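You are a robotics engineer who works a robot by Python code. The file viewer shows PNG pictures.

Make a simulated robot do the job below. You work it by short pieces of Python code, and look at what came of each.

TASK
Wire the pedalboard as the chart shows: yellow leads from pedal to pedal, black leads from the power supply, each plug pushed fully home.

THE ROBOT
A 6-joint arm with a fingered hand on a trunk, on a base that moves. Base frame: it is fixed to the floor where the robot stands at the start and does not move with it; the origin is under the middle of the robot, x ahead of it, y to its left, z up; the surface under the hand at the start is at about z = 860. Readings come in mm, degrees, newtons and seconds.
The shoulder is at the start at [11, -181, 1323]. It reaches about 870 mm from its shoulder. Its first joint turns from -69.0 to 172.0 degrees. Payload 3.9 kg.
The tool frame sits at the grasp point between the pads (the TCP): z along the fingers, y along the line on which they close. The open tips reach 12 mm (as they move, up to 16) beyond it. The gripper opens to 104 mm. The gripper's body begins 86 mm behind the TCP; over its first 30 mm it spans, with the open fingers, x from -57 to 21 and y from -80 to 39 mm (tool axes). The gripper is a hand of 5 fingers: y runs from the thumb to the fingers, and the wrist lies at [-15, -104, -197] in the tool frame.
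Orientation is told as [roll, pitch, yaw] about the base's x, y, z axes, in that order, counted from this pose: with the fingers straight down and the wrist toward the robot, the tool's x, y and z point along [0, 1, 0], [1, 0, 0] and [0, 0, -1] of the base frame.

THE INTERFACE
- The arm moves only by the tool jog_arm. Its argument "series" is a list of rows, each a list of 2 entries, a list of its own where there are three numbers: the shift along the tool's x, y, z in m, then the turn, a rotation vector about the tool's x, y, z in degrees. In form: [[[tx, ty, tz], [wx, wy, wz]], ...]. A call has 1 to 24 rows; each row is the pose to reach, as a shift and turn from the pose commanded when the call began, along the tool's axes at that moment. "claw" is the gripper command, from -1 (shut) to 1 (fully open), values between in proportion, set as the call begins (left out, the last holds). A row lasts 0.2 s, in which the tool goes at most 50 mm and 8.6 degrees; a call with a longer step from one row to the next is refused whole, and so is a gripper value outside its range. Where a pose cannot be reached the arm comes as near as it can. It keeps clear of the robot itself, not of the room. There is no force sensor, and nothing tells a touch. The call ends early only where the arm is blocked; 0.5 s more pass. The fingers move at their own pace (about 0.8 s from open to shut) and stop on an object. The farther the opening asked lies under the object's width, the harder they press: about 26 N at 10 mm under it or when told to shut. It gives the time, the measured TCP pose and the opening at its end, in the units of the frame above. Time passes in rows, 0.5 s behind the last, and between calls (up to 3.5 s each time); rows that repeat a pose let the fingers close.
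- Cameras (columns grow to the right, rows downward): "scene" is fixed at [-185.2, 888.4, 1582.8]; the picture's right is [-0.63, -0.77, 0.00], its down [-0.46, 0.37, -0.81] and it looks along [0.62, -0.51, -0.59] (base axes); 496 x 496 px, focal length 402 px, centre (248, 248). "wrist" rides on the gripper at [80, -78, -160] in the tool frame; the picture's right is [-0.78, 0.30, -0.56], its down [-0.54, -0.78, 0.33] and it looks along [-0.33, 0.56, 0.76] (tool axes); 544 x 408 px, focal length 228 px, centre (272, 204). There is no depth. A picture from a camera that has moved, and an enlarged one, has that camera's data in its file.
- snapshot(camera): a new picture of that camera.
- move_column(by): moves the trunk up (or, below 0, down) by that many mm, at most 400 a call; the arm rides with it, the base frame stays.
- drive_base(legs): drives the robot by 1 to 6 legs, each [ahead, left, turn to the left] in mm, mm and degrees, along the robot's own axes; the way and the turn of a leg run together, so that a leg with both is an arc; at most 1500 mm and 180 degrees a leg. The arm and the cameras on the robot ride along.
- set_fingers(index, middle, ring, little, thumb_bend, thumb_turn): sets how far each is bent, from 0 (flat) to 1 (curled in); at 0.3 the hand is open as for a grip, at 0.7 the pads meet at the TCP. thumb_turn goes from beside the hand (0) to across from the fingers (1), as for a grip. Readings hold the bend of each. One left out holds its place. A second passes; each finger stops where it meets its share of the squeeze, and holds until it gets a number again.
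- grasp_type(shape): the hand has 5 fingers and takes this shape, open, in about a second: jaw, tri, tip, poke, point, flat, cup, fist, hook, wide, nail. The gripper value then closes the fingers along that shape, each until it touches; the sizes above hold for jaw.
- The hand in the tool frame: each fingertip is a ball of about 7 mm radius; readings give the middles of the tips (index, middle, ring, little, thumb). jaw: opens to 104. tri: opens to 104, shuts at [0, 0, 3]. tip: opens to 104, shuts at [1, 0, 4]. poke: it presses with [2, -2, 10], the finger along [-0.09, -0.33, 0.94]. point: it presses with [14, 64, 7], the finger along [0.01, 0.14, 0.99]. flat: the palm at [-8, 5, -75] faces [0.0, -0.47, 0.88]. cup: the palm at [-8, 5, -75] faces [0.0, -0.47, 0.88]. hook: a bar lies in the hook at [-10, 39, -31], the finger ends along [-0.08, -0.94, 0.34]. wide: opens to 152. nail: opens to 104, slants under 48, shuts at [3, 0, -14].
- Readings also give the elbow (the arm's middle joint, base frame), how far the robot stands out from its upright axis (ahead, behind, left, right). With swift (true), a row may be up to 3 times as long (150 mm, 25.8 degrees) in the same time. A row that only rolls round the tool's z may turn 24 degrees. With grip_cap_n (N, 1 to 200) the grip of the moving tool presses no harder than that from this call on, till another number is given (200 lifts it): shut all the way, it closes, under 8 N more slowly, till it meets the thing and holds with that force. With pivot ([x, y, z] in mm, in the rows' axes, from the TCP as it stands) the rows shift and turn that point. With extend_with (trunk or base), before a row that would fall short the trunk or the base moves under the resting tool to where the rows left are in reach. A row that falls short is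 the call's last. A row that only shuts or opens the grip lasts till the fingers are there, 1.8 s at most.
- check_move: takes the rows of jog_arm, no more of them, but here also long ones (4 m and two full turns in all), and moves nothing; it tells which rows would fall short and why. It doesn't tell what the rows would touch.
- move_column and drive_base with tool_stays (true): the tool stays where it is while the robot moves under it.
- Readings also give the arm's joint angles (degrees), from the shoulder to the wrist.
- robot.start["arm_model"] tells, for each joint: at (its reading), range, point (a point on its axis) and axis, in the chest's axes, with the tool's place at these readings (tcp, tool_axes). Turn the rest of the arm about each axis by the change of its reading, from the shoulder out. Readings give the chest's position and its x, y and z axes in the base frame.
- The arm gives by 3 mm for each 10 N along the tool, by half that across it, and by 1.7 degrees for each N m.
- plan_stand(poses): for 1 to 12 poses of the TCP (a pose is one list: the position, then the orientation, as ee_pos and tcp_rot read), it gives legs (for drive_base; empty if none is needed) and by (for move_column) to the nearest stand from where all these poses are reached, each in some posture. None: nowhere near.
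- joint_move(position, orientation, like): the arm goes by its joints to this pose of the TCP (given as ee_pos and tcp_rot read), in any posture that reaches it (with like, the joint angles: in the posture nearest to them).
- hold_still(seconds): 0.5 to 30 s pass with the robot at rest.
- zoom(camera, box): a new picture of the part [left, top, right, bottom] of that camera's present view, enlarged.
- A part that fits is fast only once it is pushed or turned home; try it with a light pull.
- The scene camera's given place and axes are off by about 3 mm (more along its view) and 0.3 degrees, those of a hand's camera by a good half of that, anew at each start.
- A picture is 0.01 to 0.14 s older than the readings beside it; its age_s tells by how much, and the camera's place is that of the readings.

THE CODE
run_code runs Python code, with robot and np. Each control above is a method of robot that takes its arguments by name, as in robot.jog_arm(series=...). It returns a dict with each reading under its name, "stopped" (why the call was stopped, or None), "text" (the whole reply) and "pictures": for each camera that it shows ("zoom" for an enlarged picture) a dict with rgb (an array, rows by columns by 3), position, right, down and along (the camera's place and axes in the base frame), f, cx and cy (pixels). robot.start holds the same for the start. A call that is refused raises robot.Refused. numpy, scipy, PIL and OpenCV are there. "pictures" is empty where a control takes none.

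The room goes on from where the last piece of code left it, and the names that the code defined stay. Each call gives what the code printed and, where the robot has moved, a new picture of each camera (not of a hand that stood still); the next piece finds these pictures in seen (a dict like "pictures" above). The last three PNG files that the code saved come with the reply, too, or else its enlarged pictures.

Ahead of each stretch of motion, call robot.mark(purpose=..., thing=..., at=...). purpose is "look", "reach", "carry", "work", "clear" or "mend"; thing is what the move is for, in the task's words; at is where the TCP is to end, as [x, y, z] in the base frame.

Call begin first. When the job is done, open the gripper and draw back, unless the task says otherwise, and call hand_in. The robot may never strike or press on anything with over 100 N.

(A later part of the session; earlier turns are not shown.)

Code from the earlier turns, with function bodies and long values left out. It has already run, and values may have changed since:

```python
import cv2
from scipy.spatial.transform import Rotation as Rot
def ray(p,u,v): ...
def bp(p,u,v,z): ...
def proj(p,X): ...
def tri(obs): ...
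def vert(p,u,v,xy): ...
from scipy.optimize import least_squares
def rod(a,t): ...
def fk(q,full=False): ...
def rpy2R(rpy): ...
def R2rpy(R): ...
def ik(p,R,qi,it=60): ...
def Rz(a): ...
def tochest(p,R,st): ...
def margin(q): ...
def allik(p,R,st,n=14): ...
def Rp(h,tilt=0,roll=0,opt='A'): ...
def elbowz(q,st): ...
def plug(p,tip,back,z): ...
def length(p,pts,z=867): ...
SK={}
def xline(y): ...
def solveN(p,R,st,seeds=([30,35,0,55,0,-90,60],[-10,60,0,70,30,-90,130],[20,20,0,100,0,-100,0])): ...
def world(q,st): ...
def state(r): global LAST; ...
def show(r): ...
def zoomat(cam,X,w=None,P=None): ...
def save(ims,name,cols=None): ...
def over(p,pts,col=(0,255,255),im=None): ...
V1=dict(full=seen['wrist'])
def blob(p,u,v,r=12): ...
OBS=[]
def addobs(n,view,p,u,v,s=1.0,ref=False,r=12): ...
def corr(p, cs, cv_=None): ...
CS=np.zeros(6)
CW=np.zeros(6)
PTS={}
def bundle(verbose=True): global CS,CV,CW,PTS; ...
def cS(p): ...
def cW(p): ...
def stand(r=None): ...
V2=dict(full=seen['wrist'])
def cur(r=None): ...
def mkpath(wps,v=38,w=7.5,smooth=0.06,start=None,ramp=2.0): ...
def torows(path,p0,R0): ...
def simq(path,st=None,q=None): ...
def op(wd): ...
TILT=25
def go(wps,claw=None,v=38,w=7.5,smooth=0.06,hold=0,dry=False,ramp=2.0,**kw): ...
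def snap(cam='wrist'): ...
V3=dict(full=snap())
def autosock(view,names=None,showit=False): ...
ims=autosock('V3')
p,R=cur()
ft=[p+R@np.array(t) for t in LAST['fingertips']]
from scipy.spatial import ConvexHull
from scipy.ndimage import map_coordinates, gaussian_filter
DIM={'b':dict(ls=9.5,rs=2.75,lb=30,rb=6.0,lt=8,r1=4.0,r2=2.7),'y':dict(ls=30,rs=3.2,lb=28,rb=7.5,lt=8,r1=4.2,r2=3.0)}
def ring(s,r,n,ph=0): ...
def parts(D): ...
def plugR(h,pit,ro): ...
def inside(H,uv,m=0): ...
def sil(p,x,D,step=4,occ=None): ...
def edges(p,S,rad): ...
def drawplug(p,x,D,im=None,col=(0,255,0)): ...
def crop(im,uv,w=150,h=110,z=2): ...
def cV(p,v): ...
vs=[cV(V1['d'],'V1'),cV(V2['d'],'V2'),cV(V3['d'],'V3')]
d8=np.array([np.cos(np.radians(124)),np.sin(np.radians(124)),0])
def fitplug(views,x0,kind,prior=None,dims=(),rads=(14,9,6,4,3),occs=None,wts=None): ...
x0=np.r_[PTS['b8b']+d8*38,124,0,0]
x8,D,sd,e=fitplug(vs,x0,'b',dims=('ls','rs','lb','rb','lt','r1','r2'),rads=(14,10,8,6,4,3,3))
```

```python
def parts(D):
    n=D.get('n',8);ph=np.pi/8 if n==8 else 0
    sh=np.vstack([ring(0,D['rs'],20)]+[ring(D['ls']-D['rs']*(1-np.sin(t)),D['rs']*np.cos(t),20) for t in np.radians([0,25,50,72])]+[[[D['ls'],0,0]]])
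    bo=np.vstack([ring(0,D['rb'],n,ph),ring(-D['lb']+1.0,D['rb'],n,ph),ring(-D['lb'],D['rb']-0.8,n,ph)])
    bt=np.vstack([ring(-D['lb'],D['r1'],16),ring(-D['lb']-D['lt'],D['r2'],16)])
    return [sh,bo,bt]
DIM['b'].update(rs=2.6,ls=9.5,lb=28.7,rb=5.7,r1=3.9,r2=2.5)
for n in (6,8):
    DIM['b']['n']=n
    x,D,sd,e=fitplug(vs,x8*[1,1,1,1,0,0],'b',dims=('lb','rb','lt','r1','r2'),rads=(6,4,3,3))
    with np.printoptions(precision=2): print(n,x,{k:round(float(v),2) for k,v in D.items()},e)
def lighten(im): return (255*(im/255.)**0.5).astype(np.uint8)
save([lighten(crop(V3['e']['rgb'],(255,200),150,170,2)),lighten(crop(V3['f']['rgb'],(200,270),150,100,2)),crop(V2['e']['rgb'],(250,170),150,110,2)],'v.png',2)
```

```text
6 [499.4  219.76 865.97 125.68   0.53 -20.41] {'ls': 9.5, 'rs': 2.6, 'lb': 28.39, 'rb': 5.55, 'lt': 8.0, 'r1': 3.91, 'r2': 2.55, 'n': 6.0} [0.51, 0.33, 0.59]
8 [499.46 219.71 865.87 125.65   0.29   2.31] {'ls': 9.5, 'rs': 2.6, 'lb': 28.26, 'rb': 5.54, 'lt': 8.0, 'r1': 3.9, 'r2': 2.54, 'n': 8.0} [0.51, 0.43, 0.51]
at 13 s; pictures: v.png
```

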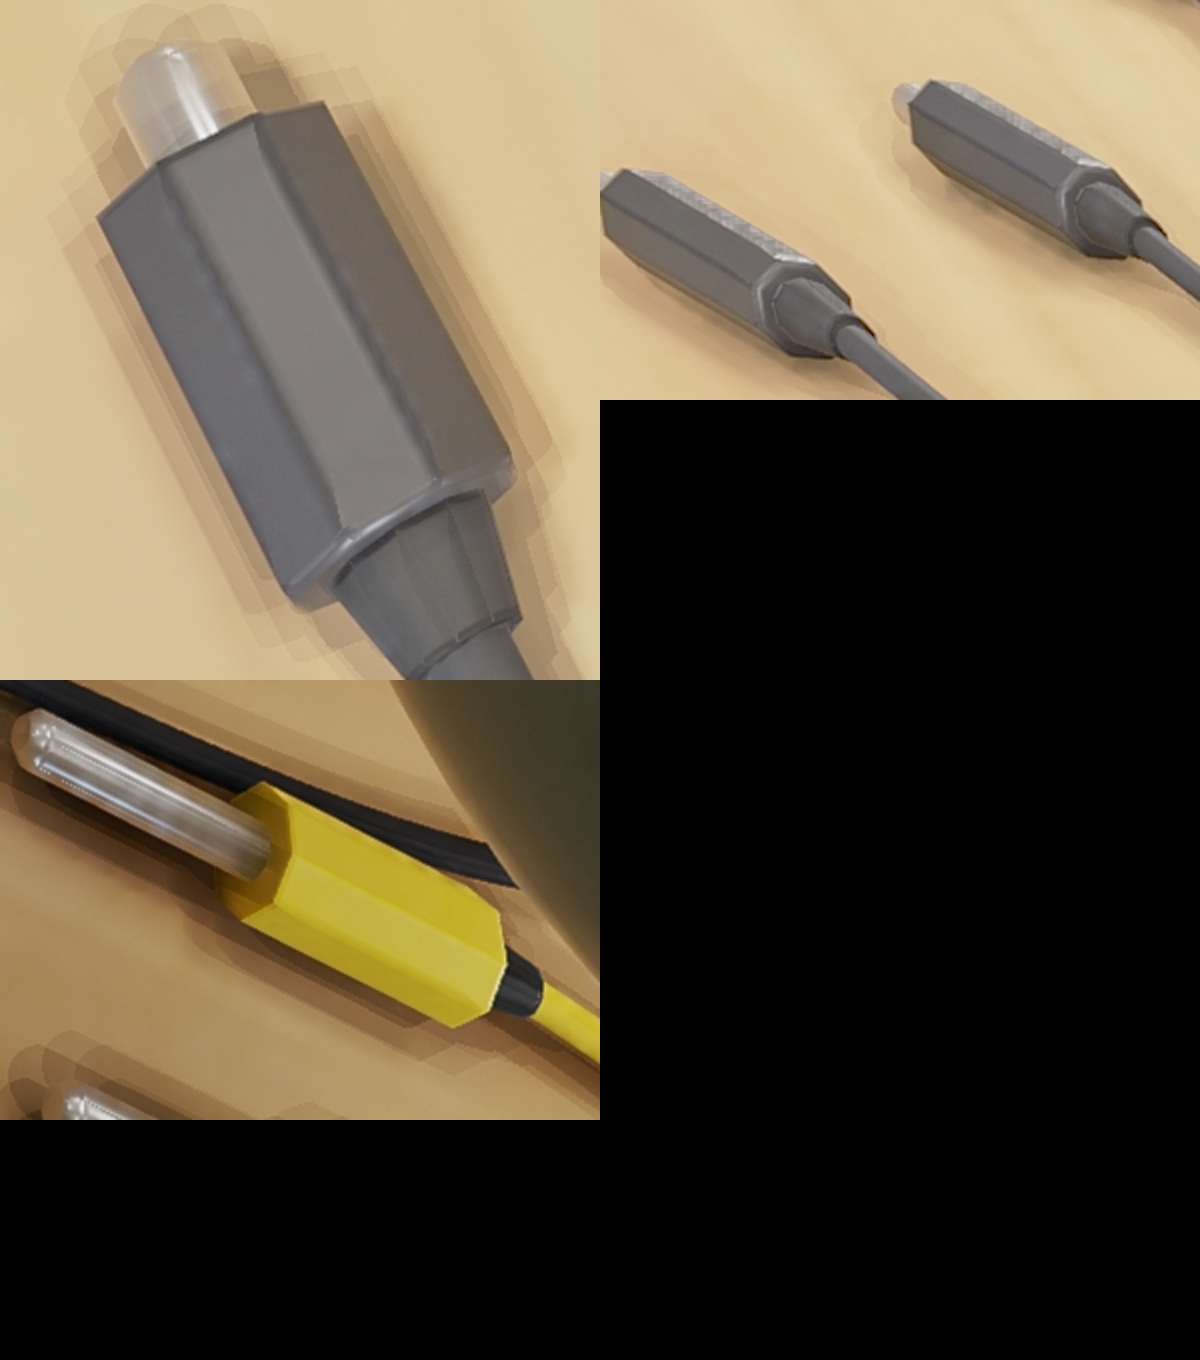

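```python
DIM['b'].update(n=8,rb=5.54,lb=28.2,ls=9.7)
def hv(h,pit=0): return np.array([np.cos(np.radians(h))*np.cos(np.radians(pit)),np.sin(np.radians(h))*np.cos(np.radians(pit)),np.sin(np.radians(pit))])
def thumbocc(p,r=None,rad=9.5):
    P,R=cur(r);t=np.array((r or LAST)['fingertips'][4]);i=np.array((r or LAST)['fingertips'][0])
    pts=[(t+s*np.array([0,-.5,-.86]),rad if s<8 else rad+1.5+s*.08) for s in np.arange(0,60,3)]
    C=np.array([P+R@a for a,_ in pts]);uv=proj(p,C);rr=np.array([b for _,b in pts])*p['f']/((C-p['position'])@p['along'])
    return lambda q:(np.linalg.norm(uv-q,axis=1)<rr).any()
vs=[cV(V1['d'],'V1'),cV(V2['d'],'V2'),cV(V3['a'],'V3')]
x7,D,sd,e=fitplug(vs,np.r_[PTS['b7b']+hv(124)*36,124,0,0],'b',occs=[None,None,thumbocc(vs[2])]);print(x7,sd,e)
ZT=860.8
G=np.array([0.3,-0.9,3.4])
def grasp_pose(x,back=16,tilt=TILT,zb=None,roll=-3):
    R=Rp(x[3],tilt,roll);c=x[:3]-hv(x[3],x[4])*back;c[2]=ZT+6.7 if zb is None else zb
    return c-R@G,R
pg,Rg=grasp_pose(x7);print(pg)
r=go([(pg+[0,0,14],Rg),(pg+[0,0,1.0],Rg)],v=14,hold=1)
print('err',cur()[0]-pg)
V4=dict(full=snap());snap('scene')
V4['a']=zoomat('wrist',x7[:3],92);V4['s']=zoomat('scene',x7[:3],83)
save([drawplug(vs[2],x7,D),drawplug(cW(V4['a']),x7,D),crop(V4['s']['rgb'],(248,248),130,100,2)],'v.png',2)
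```

```text
[532.3 243.2 865.2 125.6   0.4  -5.3] [0.1 0.1 0.2 0.3 0.6 2.8] [0.02, 0.47, 0.04]
[543.2 229.2 870.5]
t 14.4 stopped None pos [543.8, 227.4, 874.1] rot [25.1, -2.9, 35.8] w 24.6 q [17.3, 3.3, 0.0, 86.1, 22.8, -61.0, 8.8] base [-2.2, -1.1, 39.7] trunk [-425.0, 32.0]
tips [0.3, 19.2, 4.4] [1.0, -21.2, 3.0]
err [ 0.6 -1.8  3.6]
at 14 s; pictures: scene, wrist, v.png
```

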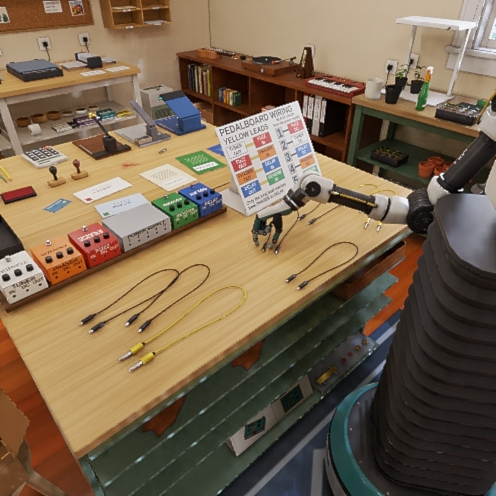

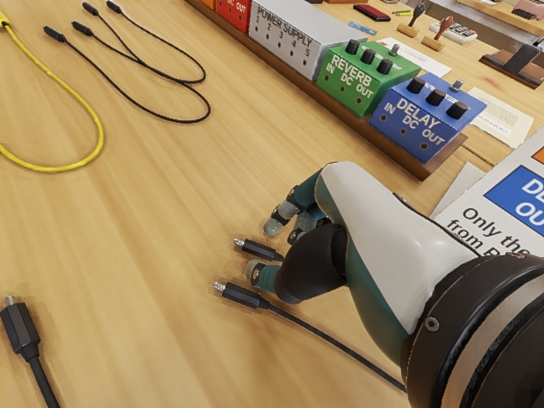

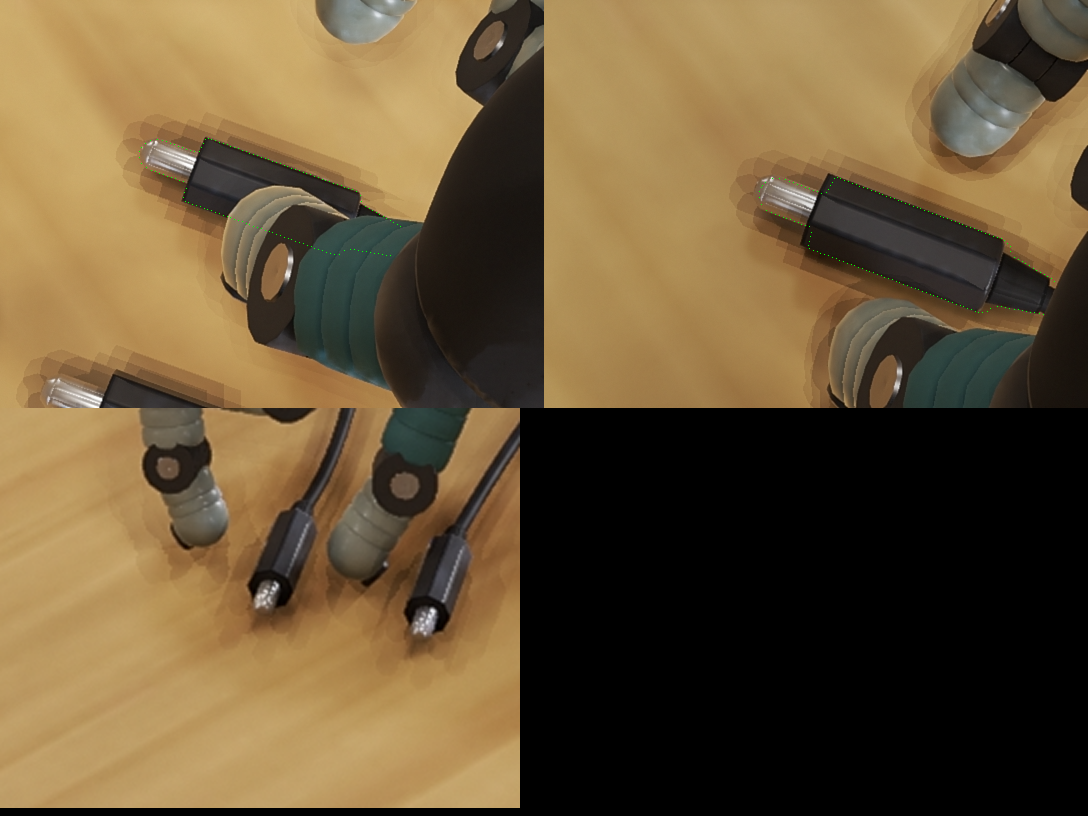

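```python
ims=autosock('V4',['3','4','5','REVERB IN','REVERB DC','REVERB OUT','DELAY IN','DELAY DC','DELAY OUT'])
V4['d']=zoomat('wrist',(240,295),92);V4['e']=zoomat('wrist',(25,335),92);V4['b']=zoomat('wrist',(268,246),92)
LN=bundle(False)
vs=[cV(V1['d'],'V1'),cV(V2['d'],'V2'),cV(V3['a'],'V3'),cV(V4['a'],'V4')]
x7,D,sd,e=fitplug(vs,x7,'b',occs=[None,None,lambda q:q[1]>184 and q[0]>215,None],rads=(8,6,4,3));print(x7,sd,e)
vs=[cV(V1['d'],'V1'),cV(V2['d'],'V2'),cV(V3['d'],'V3'),cV(V4['d'],'V4')]
x8,D,sd,e=fitplug(vs,x8,'b',rads=(8,6,4,3));print(x8,sd,e)
p,R=cur();ft=[p+R@np.array(t) for t in LAST['fingertips']];print(ft[0],ft[4])
save([lighten(crop(V4['b']['rgb'],(230,230),170,170,2)),lighten(crop(over(cS(V4['s']),ft),(260,220),85,85,4))],'v.png',2)
```

```text
CS [-2.37  2.3   0.64 -0.14 -0.02 -0.11] CW [-0.86 -1.59 -0.28 -0.1   0.14  0.04] +- [1.07 1.15 1.32 0.09 0.09 0.09] line [763.13 -63.41 899.8 ] +- [2.08 1.83 1.66] heading 3.6282497432278147 rms 0.28195625068919045
outliers []
[532.  243.  865.4 124.9  -0.5  -3.3] [0.1 0.1 0.2 0.3 0.6 2.7] [0.49, 0.48, 0.5, 0.51]
[499.2 219.5 866.  125.4  -0.3   3.5] [0.  0.1 0.1 0.1 0.5 1.2] [0.47, 0.43, 0.12, 1.04]
[558.3 240.5 871.2] [525.4 216.8 870.7]
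at 14 s; pictures: v.png
```

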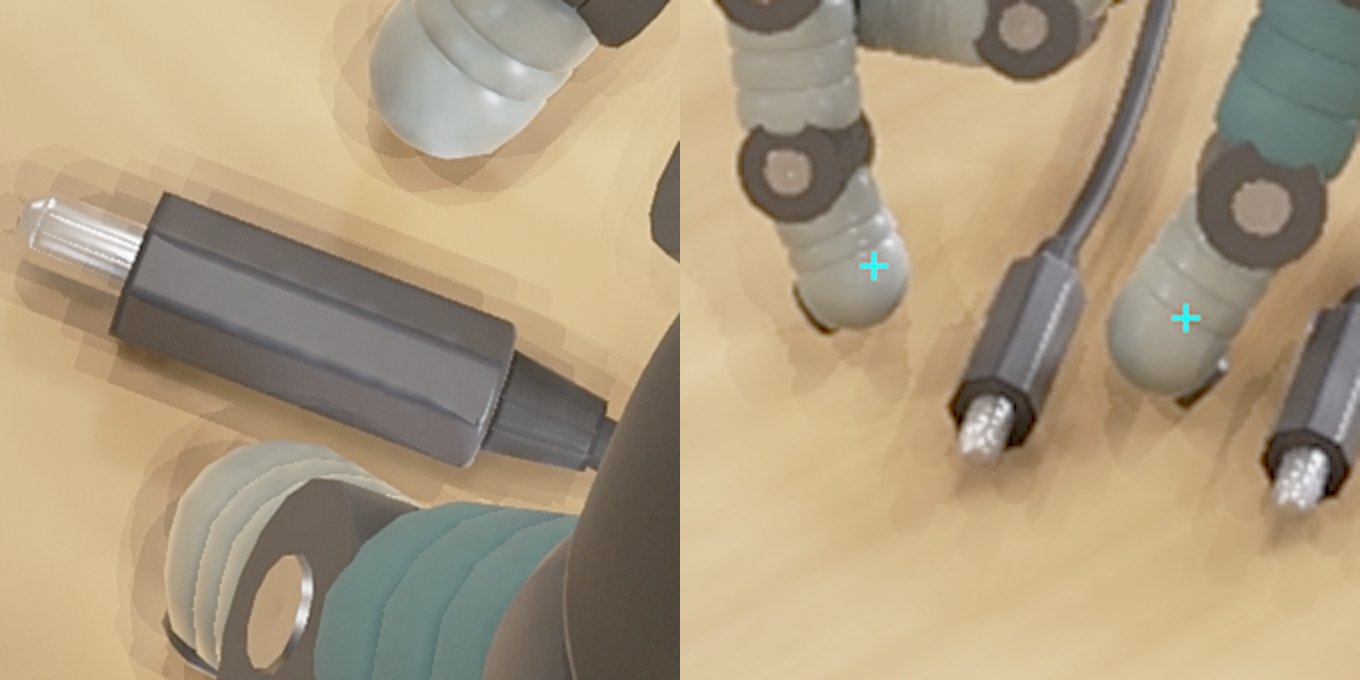

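```python
FIX={}
def bundle(verbose=True):
    global CS,CW,PTS,CV
    names=sorted({o[0] for o in OBS});names=[n for n in names if len({o[1] for o in OBS if o[0]==n})>1 or n in SK or n in FIX]
    obs=[o for o in OBS if o[0] in names];views=sorted({o[1] for o in obs if o[1]!='S'})
    X0=np.array([PTS[n] if n in PTS else (FIX[n] if n in FIX else tri([(o[2],o[3],o[4]) for o in obs if o[0]==n])[0]) for n in names])
    ni={n:i for i,n in enumerate(names)};vi={n:i for i,n in enumerate(views)};nv=len(views)
    sk=[ni[n] for n in names if n in SK];fx=[ni[n] for n in names if n in FIX];FX=np.array([FIX[n] for n in names if n in FIX]).reshape(-1,3)
    Rc=np.array([[o[2]['right'],o[2]['down'],o[2]['along']] for o in obs]);u,_,v=np.linalg.svd(Rc);Rc=u@v
    C=np.array([o[2]['position'] for o in obs]);F=np.array([o[2]['f'] for o in obs]);UV=np.array([[o[3]-o[2]['cx'],o[4]-o[2]['cy']] for o in obs]);SG=np.array([o[5] for o in obs])
    pi=np.array([ni[o[0]] for o in obs]);ii=np.array([-1 if o[1]=='S' else vi[o[1]] for o in obs]);nofix=np.array([o[0] not in FIX for o in obs])
    def res(x):
        cs,cw,ln=x[:6],x[6:12],x[12:15];cv_=x[15:15+6*nv].reshape(-1,6);X=x[15+6*nv:].reshape(-1,3)
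        c=np.where((ii<0)[:,None],cs,cw+cv_[ii]*nofix[:,None])
        Y=np.einsum('nij,nj->ni',Rc,X[pi]-C)-c[:,:3]
        Y=Rot.from_rotvec(-np.radians(c[:,3:])).apply(Y)
        e=(F[:,None]*Y[:,:2]/Y[:,2:]-UV)/SG[:,None]
        return np.r_[e.ravel(),cs/[3,3,5,.3,.3,.3],cw/[1.7,1.7,2.5,.17,.17,.17],(cv_/[.3,.3,.3,.07,.07,.07]).ravel(),(X[sk,2]-ln[2])/.1,(X[sk,0]-ln[0]-ln[1]*(X[sk,1]-500)/1000)/.1,((X[fx]-FX)/.4).ravel()]
    x0=np.r_[CS,CW,LN,np.concatenate([CV.get(v,np.zeros(6)) for v in views]),X0.ravel()]
    s=least_squares(res,x0,loss='soft_l1',f_scale=2,x_scale='jac');x=s.x
    CS,CW=x[:6],x[6:12];CV={v:x[15+6*i:21+6*i] for v,i in vi.items()};PTS={n:x[15+6*nv+3*i:18+6*nv+3*i] for n,i in ni.items()}
    cov=np.linalg.inv(s.jac.T@s.jac);sd=np.sqrt(np.diag(cov))
    with np.printoptions(precision=2):
        print('CS',CS,'CW',CW,'+-',sd[6:12],'line',x[12:15],'+-',sd[12:15],'heading',round(np.degrees(np.arctan(-x[13]/1000)),2),'rms',round(np.sqrt(np.mean(s.fun[:2*len(obs)]**2)),2))
        if verbose: print({v:c for v,c in CV.items()})
    e=np.linalg.norm(s.fun[:2*len(obs)].reshape(-1,2),axis=1)
    print('outliers',[(o[0],o[1],round(k,1)) for o,k in zip(obs,e) if k>3])
    return x[12:15]
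FIX['i4']=ft[0];FIX['t4']=ft[4]
addobs('i4','S',V4['s'],218.3,203.8,1.0);addobs('t4','S',V4['s'],296.8,219.3,1.0);addobs('i4','V4',V4['b'],287,97,2.5)
FIX['i3']=np.array([542.5,228.7,906.7])+rpy2R([24.9,0,34.7])@[0.3,19.2,4.4];FIX['t3']=np.array([542.5,228.7,906.7])+rpy2R([24.9,0,34.7])@[0.2,-21.0,2.5]
addobs('i3','S',V3['s'],208,226,1.5);addobs('t3','S',V3['s'],287,238,1.5)
LN=bundle(True)
for n in FIX: print(n,PTS[n]-FIX[n])
vs=[cV(V1['d'],'V1'),cV(V2['d'],'V2'),cV(V3['a'],'V3'),cV(V4['a'],'V4')]
x7,D,sd,e=fitplug(vs,x7,'b',occs=[None,None,lambda q:q[1]>184 and q[0]>215,None],rads=(8,6,4,3));print(x7,sd,e)
vs=[cV(V1['d'],'V1'),cV(V2['d'],'V2'),cV(V3['d'],'V3'),cV(V4['d'],'V4')]
x8,D,sd,e=fitplug(vs,x8,'b',rads=(8,6,4,3));print(x8,sd,e)
im=drawplug(cS(V4['s']),x8,D,drawplug(cS(V4['s']),x7,D,over(cS(V4['s']),ft)))
save([lighten(crop(over(cW(V4['b']),ft),(230,200),170,170,2)),lighten(crop(im,(260,220),85,85,4))],'v.png',2)
```

```text
CS [-1.17  0.    2.18 -0.16  0.04 -0.1 ] CW [-0.4  -0.64 -2.46 -0.11  0.18  0.07] +- [0.53 0.54 0.76 0.08 0.08 0.08] line [761.22 -62.64 901.89] +- [1.04 1.67 0.8 ] heading 3.58 rms 0.31
{'V0': array([ 0.02, -0.01,  0.03,  0.  ,  0.02, -0.01]), 'V1': array([-0.02, -0.02,  0.17, -0.03,  0.01,  0.06]), 'V2': array([ 0.19, -0.07,  0.08,  0.02,  0.09,  0.05]), 'V3': array([-0.23,  0.13, -0.38,  0.02, -0.11, -0.  ]), 'V4': array([-0.  , -0.07,  0.01, -0.02,  0.01, -0.09])}
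outliers []
i4 [0.1 0.  0.2]
t4 [-0.1  0.1 -0.2]
i3 [ 0.1 -0.   0.1]
t3 [-0.1  0.1 -0.2]
[530.7 241.3 867.6 124.8  -0.6  -2.4] [0.  0.1 0.2 0.3 0.6 2.6] [0.05, 0.46, 0.41, 0.39]
[498.4 218.7 866.8 124.5  -0.7   9.1] [0.  0.1 0.1 0.1 0.4 1.7] [0.41, 0.46, 1.17, 1.08]
at 14 s; pictures: v.png
```

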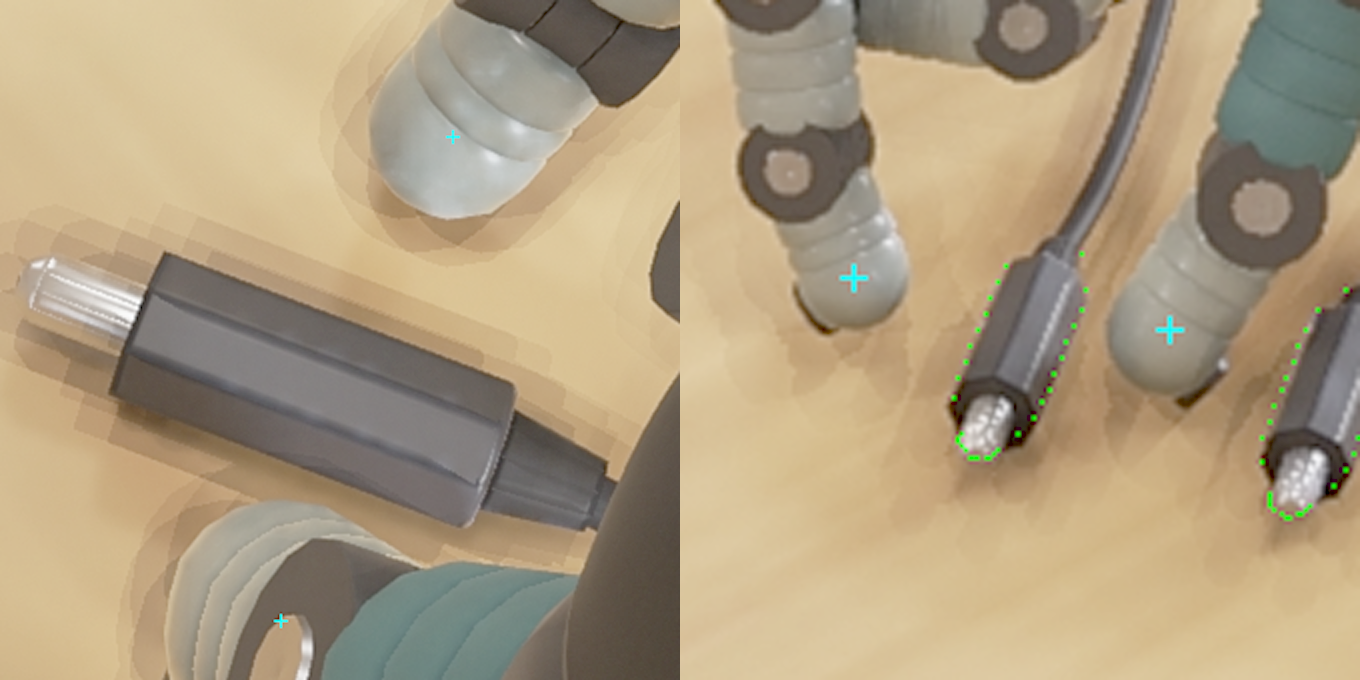

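```python
ZT=862.2
def rel(dp,n=1,hold=0,dR=None,**kw):
    p,R=cur();rows=[]
    for i in range(1,n+1):
        s=i/n;rows.append([(R.T@np.array(dp,float)*s/1000).tolist(),[0,0,0] if dR is None else (R.T@np.array(dR,float)*s).tolist()])
    rows+=[rows[-1]]*hold
    r=robot.jog_arm(series=rows,**kw);show(r);print('tips',r['fingertips'][0],r['fingertips'][4]);return r
robot.mark(purpose='reach',thing='black lead plug',at=[543,228,873])
r=rel([0,0,1.8],1,hold=3,claw=-1)
V5=dict(full=snap());snap('scene')
V5['a']=zoomat('wrist',x7[:3],92);V5['s']=zoomat('scene',x7[:3],83)
save([drawplug(cW(V5['a']),x7,D),lighten(crop(V5['s']['rgb'],(260,220),68,51,4))],'v.png',2)
```

```text
t 15.7 stopped None pos [543.6, 228.2, 874.7] rot [25.1, -3.0, 35.8] w 7.1 q [17.2, 3.2, 0.0, 86.5, 22.7, -61.1, 9.0] base [-2.2, -1.1, 39.7] trunk [-425.0, 32.0]
tips [0.7, 7.2, 2.5] [1.5, -8.5, 2.3]
at 16 s; pictures: scene, wrist, v.png
```

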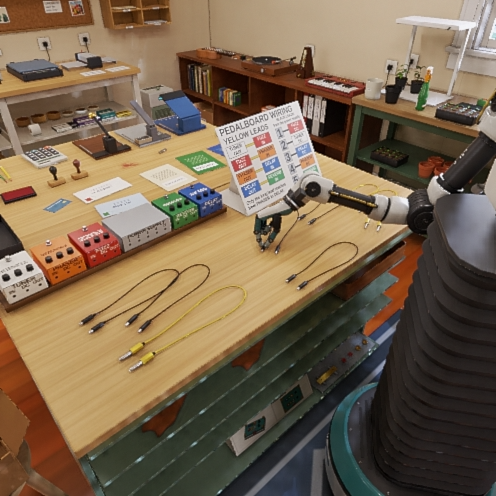

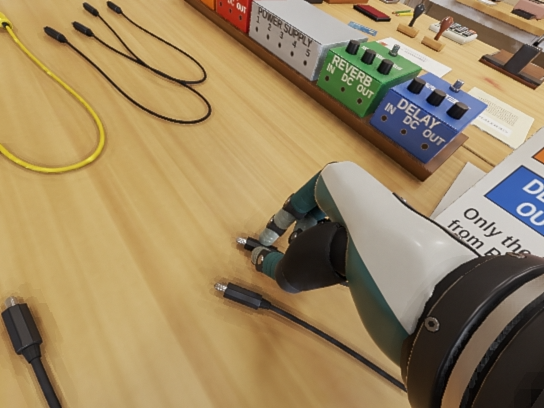

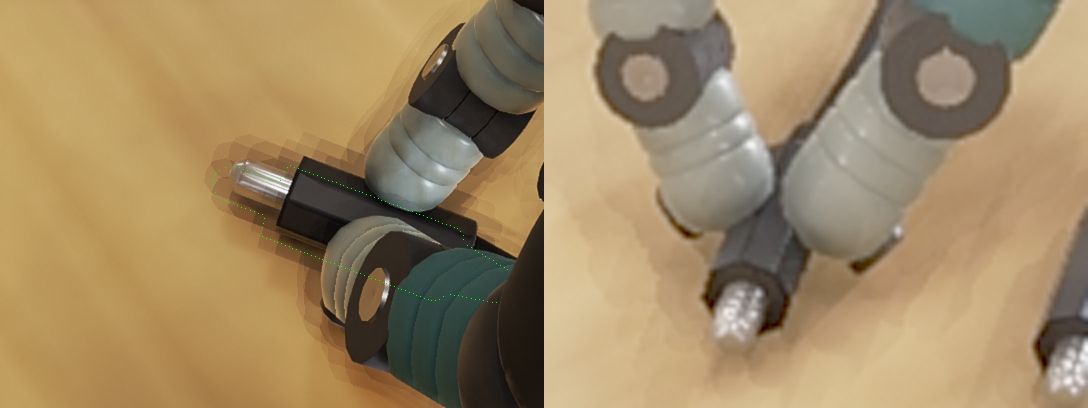

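```python
robot.mark(purpose='mend',thing='black lead plug',at=[540,229,890])
R0_=Rp(125,0,0);c=x7[:3]-hv(125)*16
r=go([(cur()[0]+[0,0,12],None),(np.r_[c[:2],897]-hv(125)*3,R0_)],claw=op(26),v=15)
r=show(robot.grasp_type(shape='nail'));print(r['fingertips'])
r=rel([0,0,-4],1,hold=2,claw=op(22));print(r['bend'],r['fingertips'])
V6=dict(full=snap());snap('scene')
V6['a']=zoomat('wrist',x7[:3],92);V6['s']=zoomat('scene',cur()[0]+[0,0,10],83)
save([drawplug(cW(V6['a']),x7,D),lighten(crop(V6['s']['rgb'],(248,248),130,130,2))],'v.png',2)
```

```text
t 17.5 stopped None pos [540.9, 226.7, 895.4] rot [0.1, 0.2, 35.1] w 25.3 q [21.0, -9.6, 0.0, 85.2, -12.9, -69.4, 5.8] base [-2.2, -1.1, 39.7] trunk [-425.0, 32.0]
tips [0.1, 20.6, 3.9] [-0.4, -20.2, 2.0]
t 18.4 stopped None pos [540.8, 226.4, 895.8] rot [0.2, 0.2, 35.1] w 92.0 q [21.0, -9.6, 0.0, 85.4, -12.8, -69.5, 5.8] base [-2.2, -1.1, 39.7] trunk [-425.0, 32.0]
[[0.5, 57.9, 2.1], [-7.6, -2.9, -47.0], [-25.3, -6.5, -56.4], [-37.8, -7.9, -62.0], [-0.6, -59.0, 1.6]]
t 19.6 stopped None pos [541.6, 224.4, 890.6] rot [0.2, 0.2, 35.1] w 36.7 q [20.8, -9.5, 0.0, 84.8, -12.8, -68.8, 5.9] base [-2.2, -1.1, 39.7] trunk [-425.0, 32.0]
tips [2.3, 22.2, -14.0] [1.8, -26.1, -14.8]
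[0.7, 0.93, 0.95, 0.96, 0.42, 1.0] [[2.3, 22.2, -14.0], [-7.6, -2.9, -47.0], [-25.3, -6.5, -56.4], [-37.8, -7.9, -62.0], [1.8, -26.1, -14.8]]
at 20 s; pictures: scene, wrist, v.png
```

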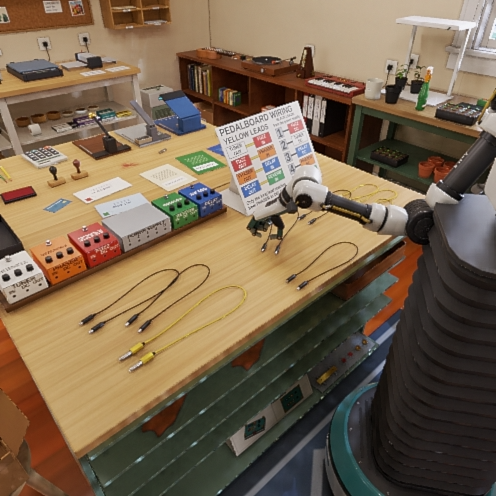

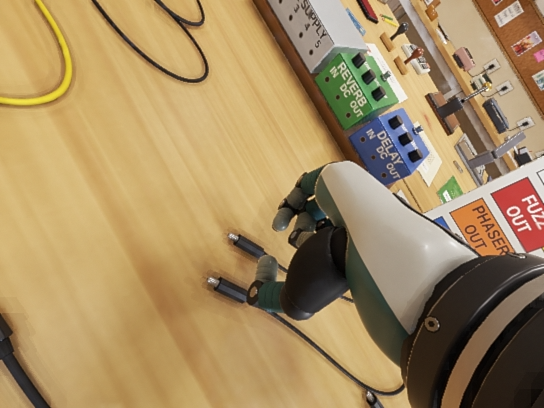

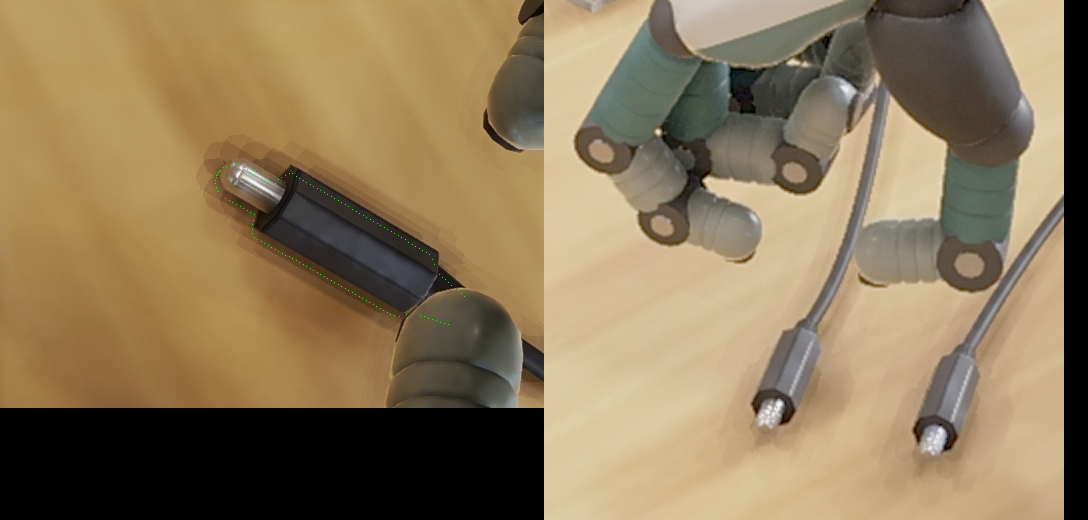

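```python
ZB=867.3
def ontable(z,sz=0.3,sp=1.5): return lambda x:[(x[2]-z)/sz,x[4]/sp]
x7,D,sd,e=fitplug([cW(V6['a'])],x7+[1.5,0,0,0,0,0],'b',prior=ontable(ZB),occs=[lambda q:q[1]>283 and q[0]>395]);print(x7,sd,e)
r=show(robot.grasp_type(shape='tip'))
TILT=22
G=np.array([0.6,-0.8,3.0])
def grasp_pose(x,back=16,tilt=None,zb=None,roll=1):
    R=Rp(x[3],TILT if tilt is None else tilt,roll);c=x[:3]-hv(x[3],x[4])*back;c[2]=ZT+8.0 if zb is None else zb
    return c-R@G,R
pg,Rg=grasp_pose(x7);print(pg)
r=go([(pg+[0,0,21],Rg)],claw=op(22),w=6,hold=1)
r=go([(pg+[0,0,-2.5],Rg)],v=10,hold=1)
print('err',cur()[0]-pg)
V7=dict(full=snap());snap('scene')
V7['a']=zoomat('wrist',x7[:3],92);V7['s']=zoomat('scene',x7[:3],83)
save([drawplug(cW(V7['a']),x7,D),lighten(crop(V7['s']['rgb'],(260,220),68,51,4))],'v.png',2)
```

```text
[532.4 241.1 867.4 125.2   0.6  -1.7] [0.2 0.1 0.3 0.5 0.9 7.1] [0.24]
t 20.9 stopped None pos [541.5, 224.5, 890.7] rot [0.2, 0.2, 35.1] w 90.7 q [20.8, -9.5, 0.0, 84.8, -12.8, -68.8, 5.9] base [-2.2, -1.1, 39.7] trunk [-425.0, 32.0]
[543.3 227.2 872.7]
t 23.2 stopped None pos [542.7, 227.4, 894.6] rot [21.8, 1.1, 34.9] w 22.1 q [19.9, 1.2, 0.0, 88.0, 16.2, -69.4, 12.0] base [-2.2, -1.1, 39.7] trunk [-425.0, 32.0]
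tips [0.8, 11.1, 3.0] [0.1, -15.3, 1.2]
t 24.7 stopped None pos [543.0, 228.3, 873.0] rot [22.0, 0.6, 35.4] w 20.6 q [19.4, 1.5, 0.0, 84.5, 17.5, -65.1, 10.2] base [-2.2, -1.1, 39.7] trunk [-425.0, 32.0]
tips [-0.1, 17.6, 3.7] [-0.1, -19.1, 2.7]
err [-0.3  1.1  0.3]
at 25 s; pictures: scene, wrist, v.png
```

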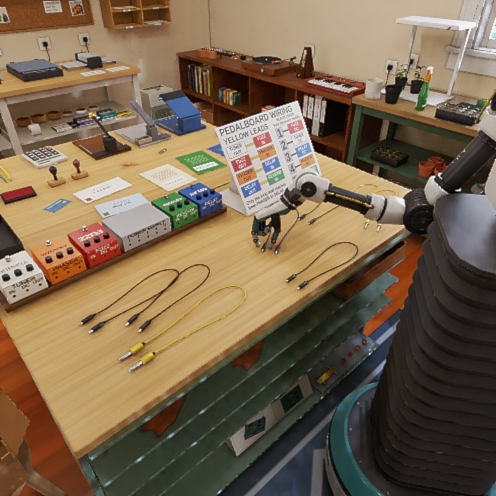

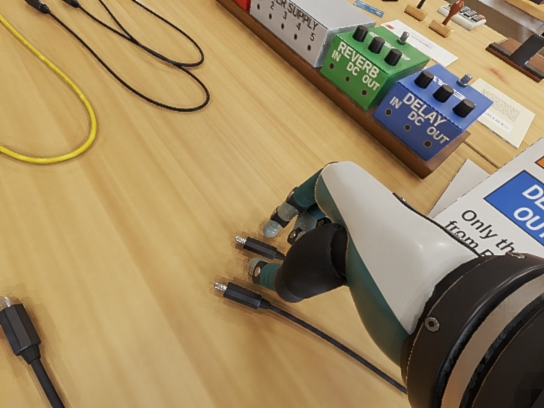

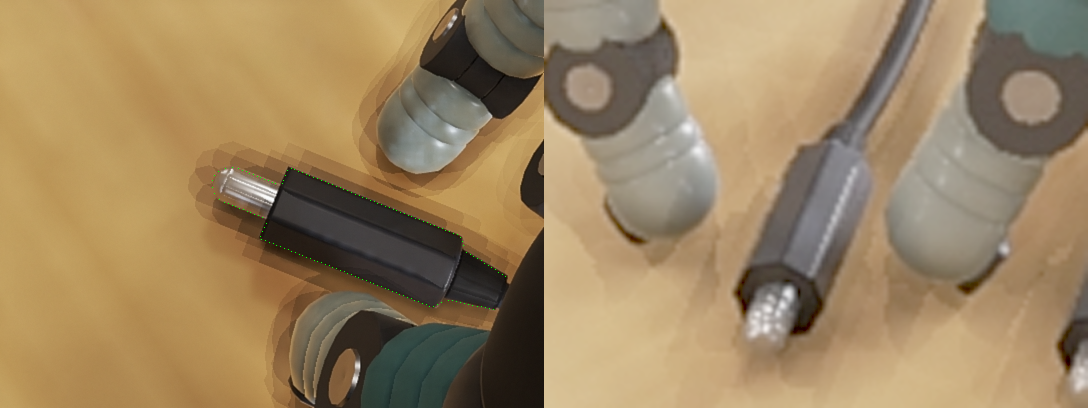

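```python
r=rel([0,0,-0.8],1,hold=5,claw=-1,grip_cap_n=6)
print(r['bend'])
V8=dict(full=snap());snap('scene')
V8['a']=zoomat('wrist',x7[:3],92);V8['s']=zoomat('scene',x7[:3],83)
save([drawplug(cW(V8['a']),x7,D),lighten(crop(V8['s']['rgb'],(260,220),68,51,4))],'v.png',2)
```

```text
t 26.5 stopped None pos [545.3, 228.1, 871.7] rot [22.0, 0.3, 35.3] w 5.0 q [19.4, 1.6, 0.0, 84.4, 17.6, -64.9, 10.1] base [-2.3, -1.1, 39.7] trunk [-425.0, 32.0]
tips [0.9, 9.7, 5.3] [-0.4, -11.4, 2.6]
[0.66, 0.98, 1.0, 1.0, 0.67, 1.0]
at 26 s; pictures: scene, wrist, v.png
```

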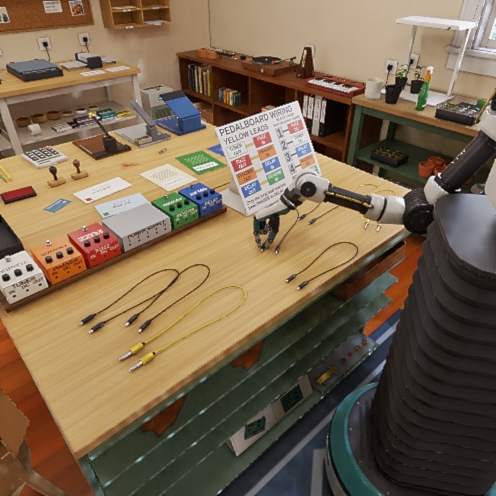

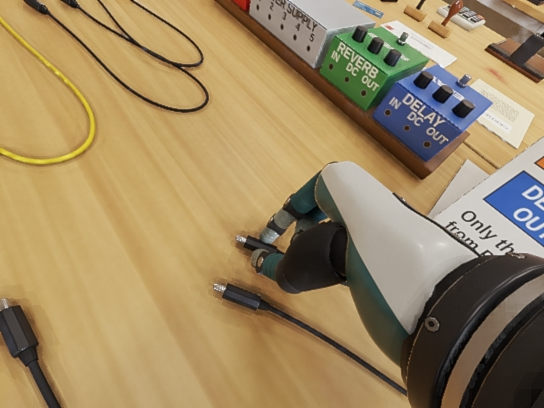

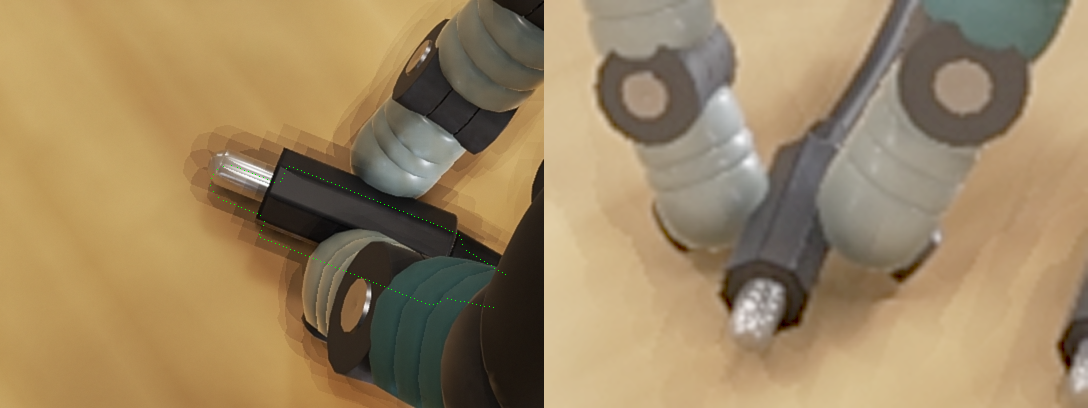

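```python
def now():
    r=robot.snapshot(camera='wrist');seen['wrist']=r['pictures']['wrist']
    return r
r=now();print(r['text'])
def fingocc(p,r=None):
    r=r or LAST;P,R=cur(r);t=np.array(r['fingertips'][4]);i=np.array(r['fingertips'][0])
    pts=[(t+s*np.array([0,-.55,-.83]),8.6 if s<10 else 10.0+s*.08) for s in np.arange(0,60,2.5)]+[(i+s*np.array([0.05,.45,-.89]),7.6 if s<10 else 9.5) for s in np.arange(0,22,2.5)]
    pts+=[(np.array([-6,-45,-70.]),24),(np.array([-6,-42,-55.]),17)]
    C=np.array([P+R@a for a,_ in pts]);uv=proj(p,C);rr=np.array([b for _,b in pts])*p['f']/((C-p['position'])@p['along'])
    return lambda q:(np.linalg.norm(uv-q,axis=1)<rr).any()
vs=[cW(V8['a']),cS(V8['s'])]
xh,D,sd,e=fitplug(vs,x7+[2,1.5,0,0,0,0],'b',occs=[fingocc(p) for p in vs]);print(xh,sd,e)
p,R=cur();ft=[p+R@np.array(t) for t in LAST['fingertips']]
Rq=plugR(xh[3],xh[4],0);print('tips in plug frame',Rq.T@(ft[0]-xh[:3]),Rq.T@(ft[4]-xh[:3]))
save([over(vs[0],ft,im=drawplug(vs[0],xh,D)),lighten(crop(over(vs[1],ft,im=drawplug(vs[1],xh,D)),(260,220),68,51,4))],'v.png',2)
```

```text
taken
[533.4 243.2 868.1 128.5   6.5  -5. ] [0.2 0.1 0.5 0.7 1.5 4.8] [0.53, 0.77]
tips in plug frame [-17.   -9.7   0.9] [-17.8  11.4   3.2]
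at 26 s; pictures: v.png
```

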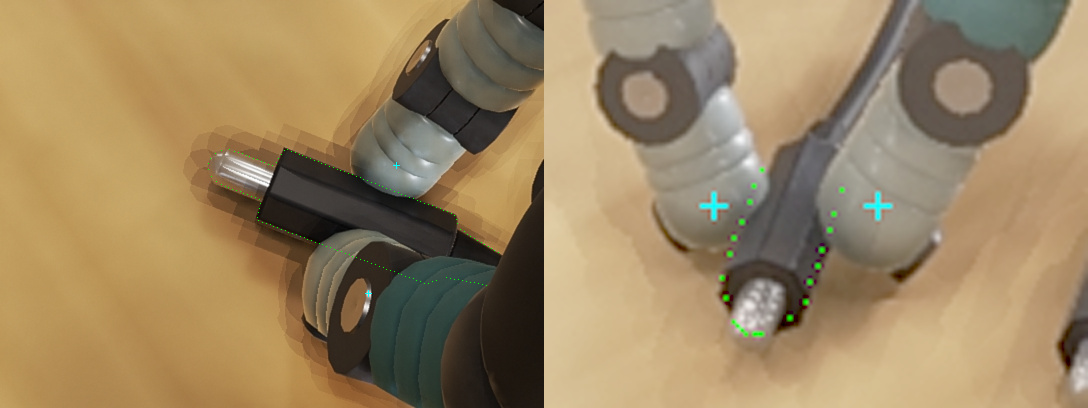

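```python
robot.mark(purpose='carry',thing='black lead plug',at=[753,357,904])
p,R=cur()
rows=[[(R.T@np.array([0,0,z])/1000).tolist(),[0,0,0]] for z in (0,2,8,16,26,36,42,42)]
r=show(robot.jog_arm(series=rows,claw=-1,grip_cap_n=14));print(r['fingertips'],r['bend'])
V9=dict(full=snap());snap('scene')
xg=xh.copy();xg[2]+=cur()[0][2]-p[2]
V9['a']=zoomat('wrist',xg[:3],92);V9['s']=zoomat('scene',xg[:3],83)
p,R=cur();ft=[p+R@np.array(t) for t in LAST['fingertips']]
save([over(cW(V9['a']),ft,im=drawplug(cW(V9['a']),xg,D)),lighten(crop(over(cS(V9['s']),ft),(260,235),68,51,4))],'v.png',2)
```

```text
t 28.3 stopped None pos [544.9, 227.2, 911.3] rot [21.9, 0.8, 35.4] w 4.0 q [20.5, 1.7, 0.0, 90.1, 16.9, -71.7, 12.3] base [-2.2, -1.1, 39.7] trunk [-425.0, 32.0]
[[0.5, 8.2, 4.1], [-7.5, -2.4, -58.5], [-25.1, -3.9, -65.4], [-36.8, -5.9, -71.4], [-0.4, -11.4, 2.6]] [0.66, 1.0, 1.0, 1.0, 0.68, 1.0]
at 28 s; pictures: scene, wrist, v.png
```

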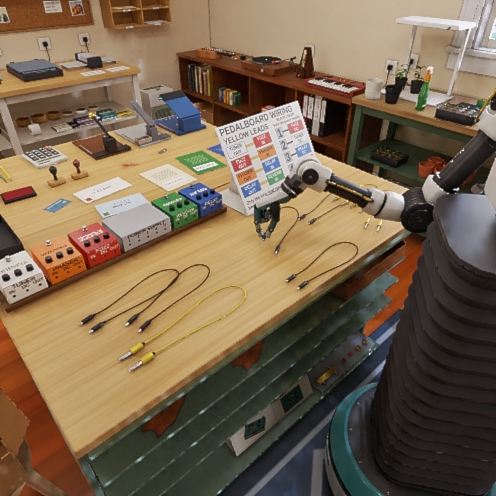

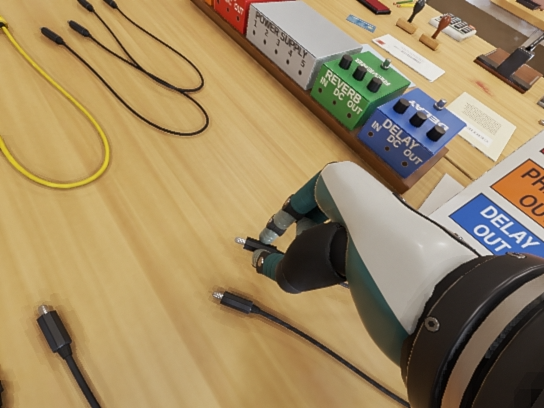

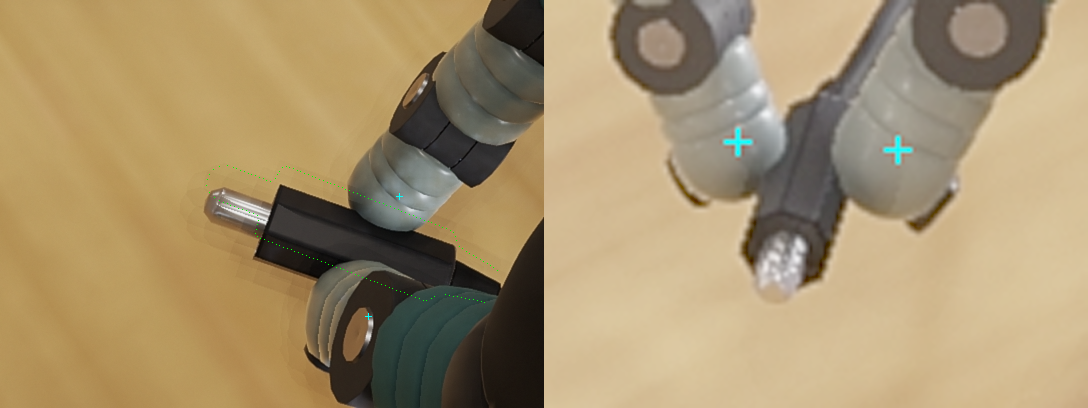

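```python
vs=[cW(V9['a']),cS(V9['s'])]
tipw=tri([(vs[0],205,202),(vs[1],260+(778-544-272)/4,235+(280-204)/4)]);print(tipw)
x0=np.r_[tipw[0]-hv(127)*9.3,127,0,0]
xh,D,sd,e=fitplug(vs,x0,'b',occs=[fingocc(p) for p in vs],rads=(10,8,6,4,3));print(xh,sd,e)
xh1,D,sd,e=fitplug(vs[:1],x0,'b',occs=[fingocc(vs[0])],rads=(10,8,6,4,3));print(xh1,sd,e)
Rq=plugR(xh[3],xh[4],0);print('tips in plug frame',Rq.T@(ft[0]-xh[:3]),Rq.T@(ft[4]-xh[:3]))
def inhand(x,r=None):
    p,R=cur(r);return R.T@(x[:3]-p),R.T@hv(x[3],x[4])
print(inhand(xh),inhand(xh1))
save([over(vs[0],ft,im=drawplug(vs[0],xh,D)),lighten(crop(over(vs[1],ft,im=drawplug(vs[1],xh,D)),(260,235),68,51,4))],'v.png',2)
```

```text
(array([525.8, 248.4, 906.5]), array([0.2, 0.2]))
[532.2 241.3 905.2 129.8   4.4  -4.5] [0.2 0.1 0.5 0.7 1.6 4.5] [0.53, 0.41]
[532.1 241.3 905.4 129.8   4.3  -4.8] [0.5 0.5 1.6 1.1 2.7 5.6] [0.5]
tips in plug frame [-17.4  -9.    3.7] [-17.2  10.6   5. ]
(array([15.2, -2.1, 12.7]), array([ 1. , -0.1,  0.3])) (array([15.3, -2.2, 12.6]), array([ 1. , -0.1,  0.3]))
at 28 s; pictures: v.png
```

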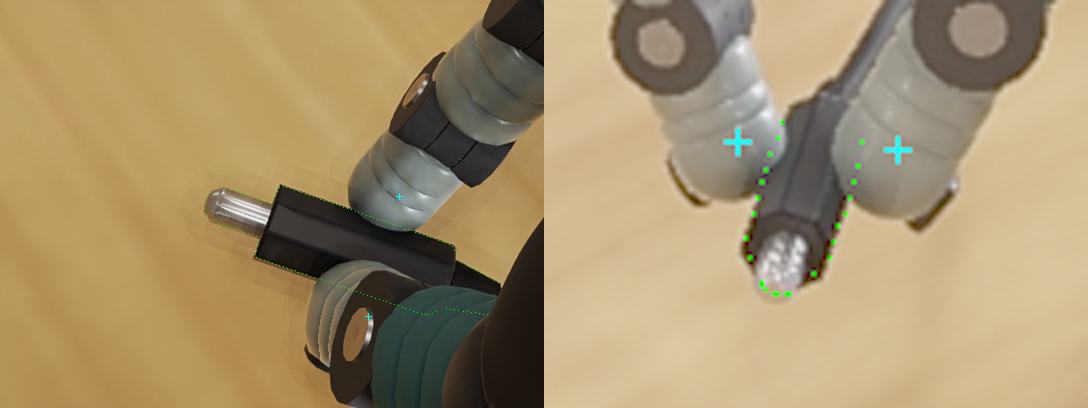

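```python
for hd in (52,58,64):
  for dz in (-20,-60,-100):
    ins=[];pk=[]
    for dy in range(-100,250,50):
        y=500+dy;st=(xline(y),y,hd,dz)
        q=solveN([740,500,905],Rp(3.6,16),st)
        if q is not None: ins.append('%d:%d/%d/%d'%(dy,q[3],q[1],q[5]))
    for X in (380,540):
      pk.append(X)
      for dy in range(-400,150,100):
        y=500+dy;st=(xline(y),y,hd,dz)
        q=solveN([X,500,872],Rp(100,22),st)
        if q is not None: pk.append('%d:%d/%d/%d'%(dy,q[3],q[1],elbowz(q,st)))
    print(hd,dz,'INS',ins,'\n     PICK',pk)
```

```text
52 -20 INS ['-50:23/20/-86', '0:38/25/-91', '50:47/30/-93', '100:53/36/-93', '150:57/42/-91', '200:59/48/-89'] 
     PICK [380, '-200:118/-16/986', '-100:130/2/996', '0:132/37/1124', 540, '-400:62/-7/1039', '-300:85/0/997', '-200:101/13/984', '-100:111/33/1028', '0:109/72/1216']
52 -60 INS ['-100:6/16/-84', '-50:35/21/-95', '0:46/26/-98', '50:54/32/-99', '100:59/39/-99', '150:63/45/-98', '200:66/53/-94'] 
     PICK [380, '-200:124/-18/949', '-100:136/2/952', 540, '-400:69/-7/1002', '-300:91/0/961', '-200:107/14/948', '-100:117/39/1009']
52 -100 INS ['-100:25/17/-95', '-50:41/22/-100', '0:51/28/-103', '50:58/34/-104', '100:64/41/-104', '150:68/48/-103', '200:71/57/-99'] 
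     PICK [380, '-200:129/-21/913', '-100:143/3/906', 540, '-400:74/-8/969', '-300:95/0/926', '-200:112/16/913', '-100:122/47/1001']
58 -20 INS ['-100:18/22/-86', '-50:38/27/-93', '0:48/33/-96', '50:56/39/-97', '100:61/46/-96', '150:65/53/-93', '200:67/60/-87'] 
     PICK [380, '-400:86/-22/1011', '-300:106/-18/990', '-200:121/-9/981', '-100:131/10/1018', 540, '-400:69/-1/1023', '-300:90/7/990', '-200:105/22/997', '-100:113/46/1088']
58 -60 INS ['-100:32/24/-96', '-50:46/29/-100', '0:55/35/-102', '50:62/42/-103', '100:68/49/-102', '150:72/59/-97', '200:75/71/-88'] 
     PICK [380, '-300:111/-21/955', '-200:127/-10/940', '-100:138/13/979', 540, '-400:75/-1/987', '-300:96/8/954', '-200:111/25/964', '-100:119/61/1117']
58 -100 INS ['-100:39/25/-102', '-50:51/30/-106', '0:60/37/-108', '50:67/44/-108', '100:73/53/-107', '150:78/66/-100'] 
     PICK [380, '-200:133/-12/900', 540, '-400:80/-1/953', '-300:101/9/919', '-200:116/28/934']
64 -20 INS ['-100:35/30/-94', '-50:48/35/-98', '0:57/42/-100', '50:64/49/-99', '100:70/58/-95', '150:74/69/-86'] 
     PICK [380, '-400:91/-16/997', '-300:110/-12/979', '-200:124/-1/983', '-100:132/19/1054', 540, '-400:76/5/1011', '-300:95/15/991', '-200:109/33/1027', '-100:111/75/1233']
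64 -60 INS ['-100:44/31/-101', '-50:55/38/-105', '0:64/45/-106', '50:71/54/-104', '100:77/66/-97'] 
     PICK [380, '-400:96/-18/962', '-300:115/-13/941', '-200:131/-2/940', '-100:139/25/1029', 540, '-400:81/5/975', '-300:101/17/956', '-200:115/39/1007']
64 -100 INS ['-100:49/33/-107', '-50:60/40/-110', '0:69/48/-111', '50:76/59/-109'] 
     PICK [380, '-400:100/-19/930', '-300:120/-15/905', '-200:136/-2/896', 540, '-400:86/6/941', '-300:106/19/922', '-200:120/46/997']
at 28 s; pictures: none, as the robot has not moved
```

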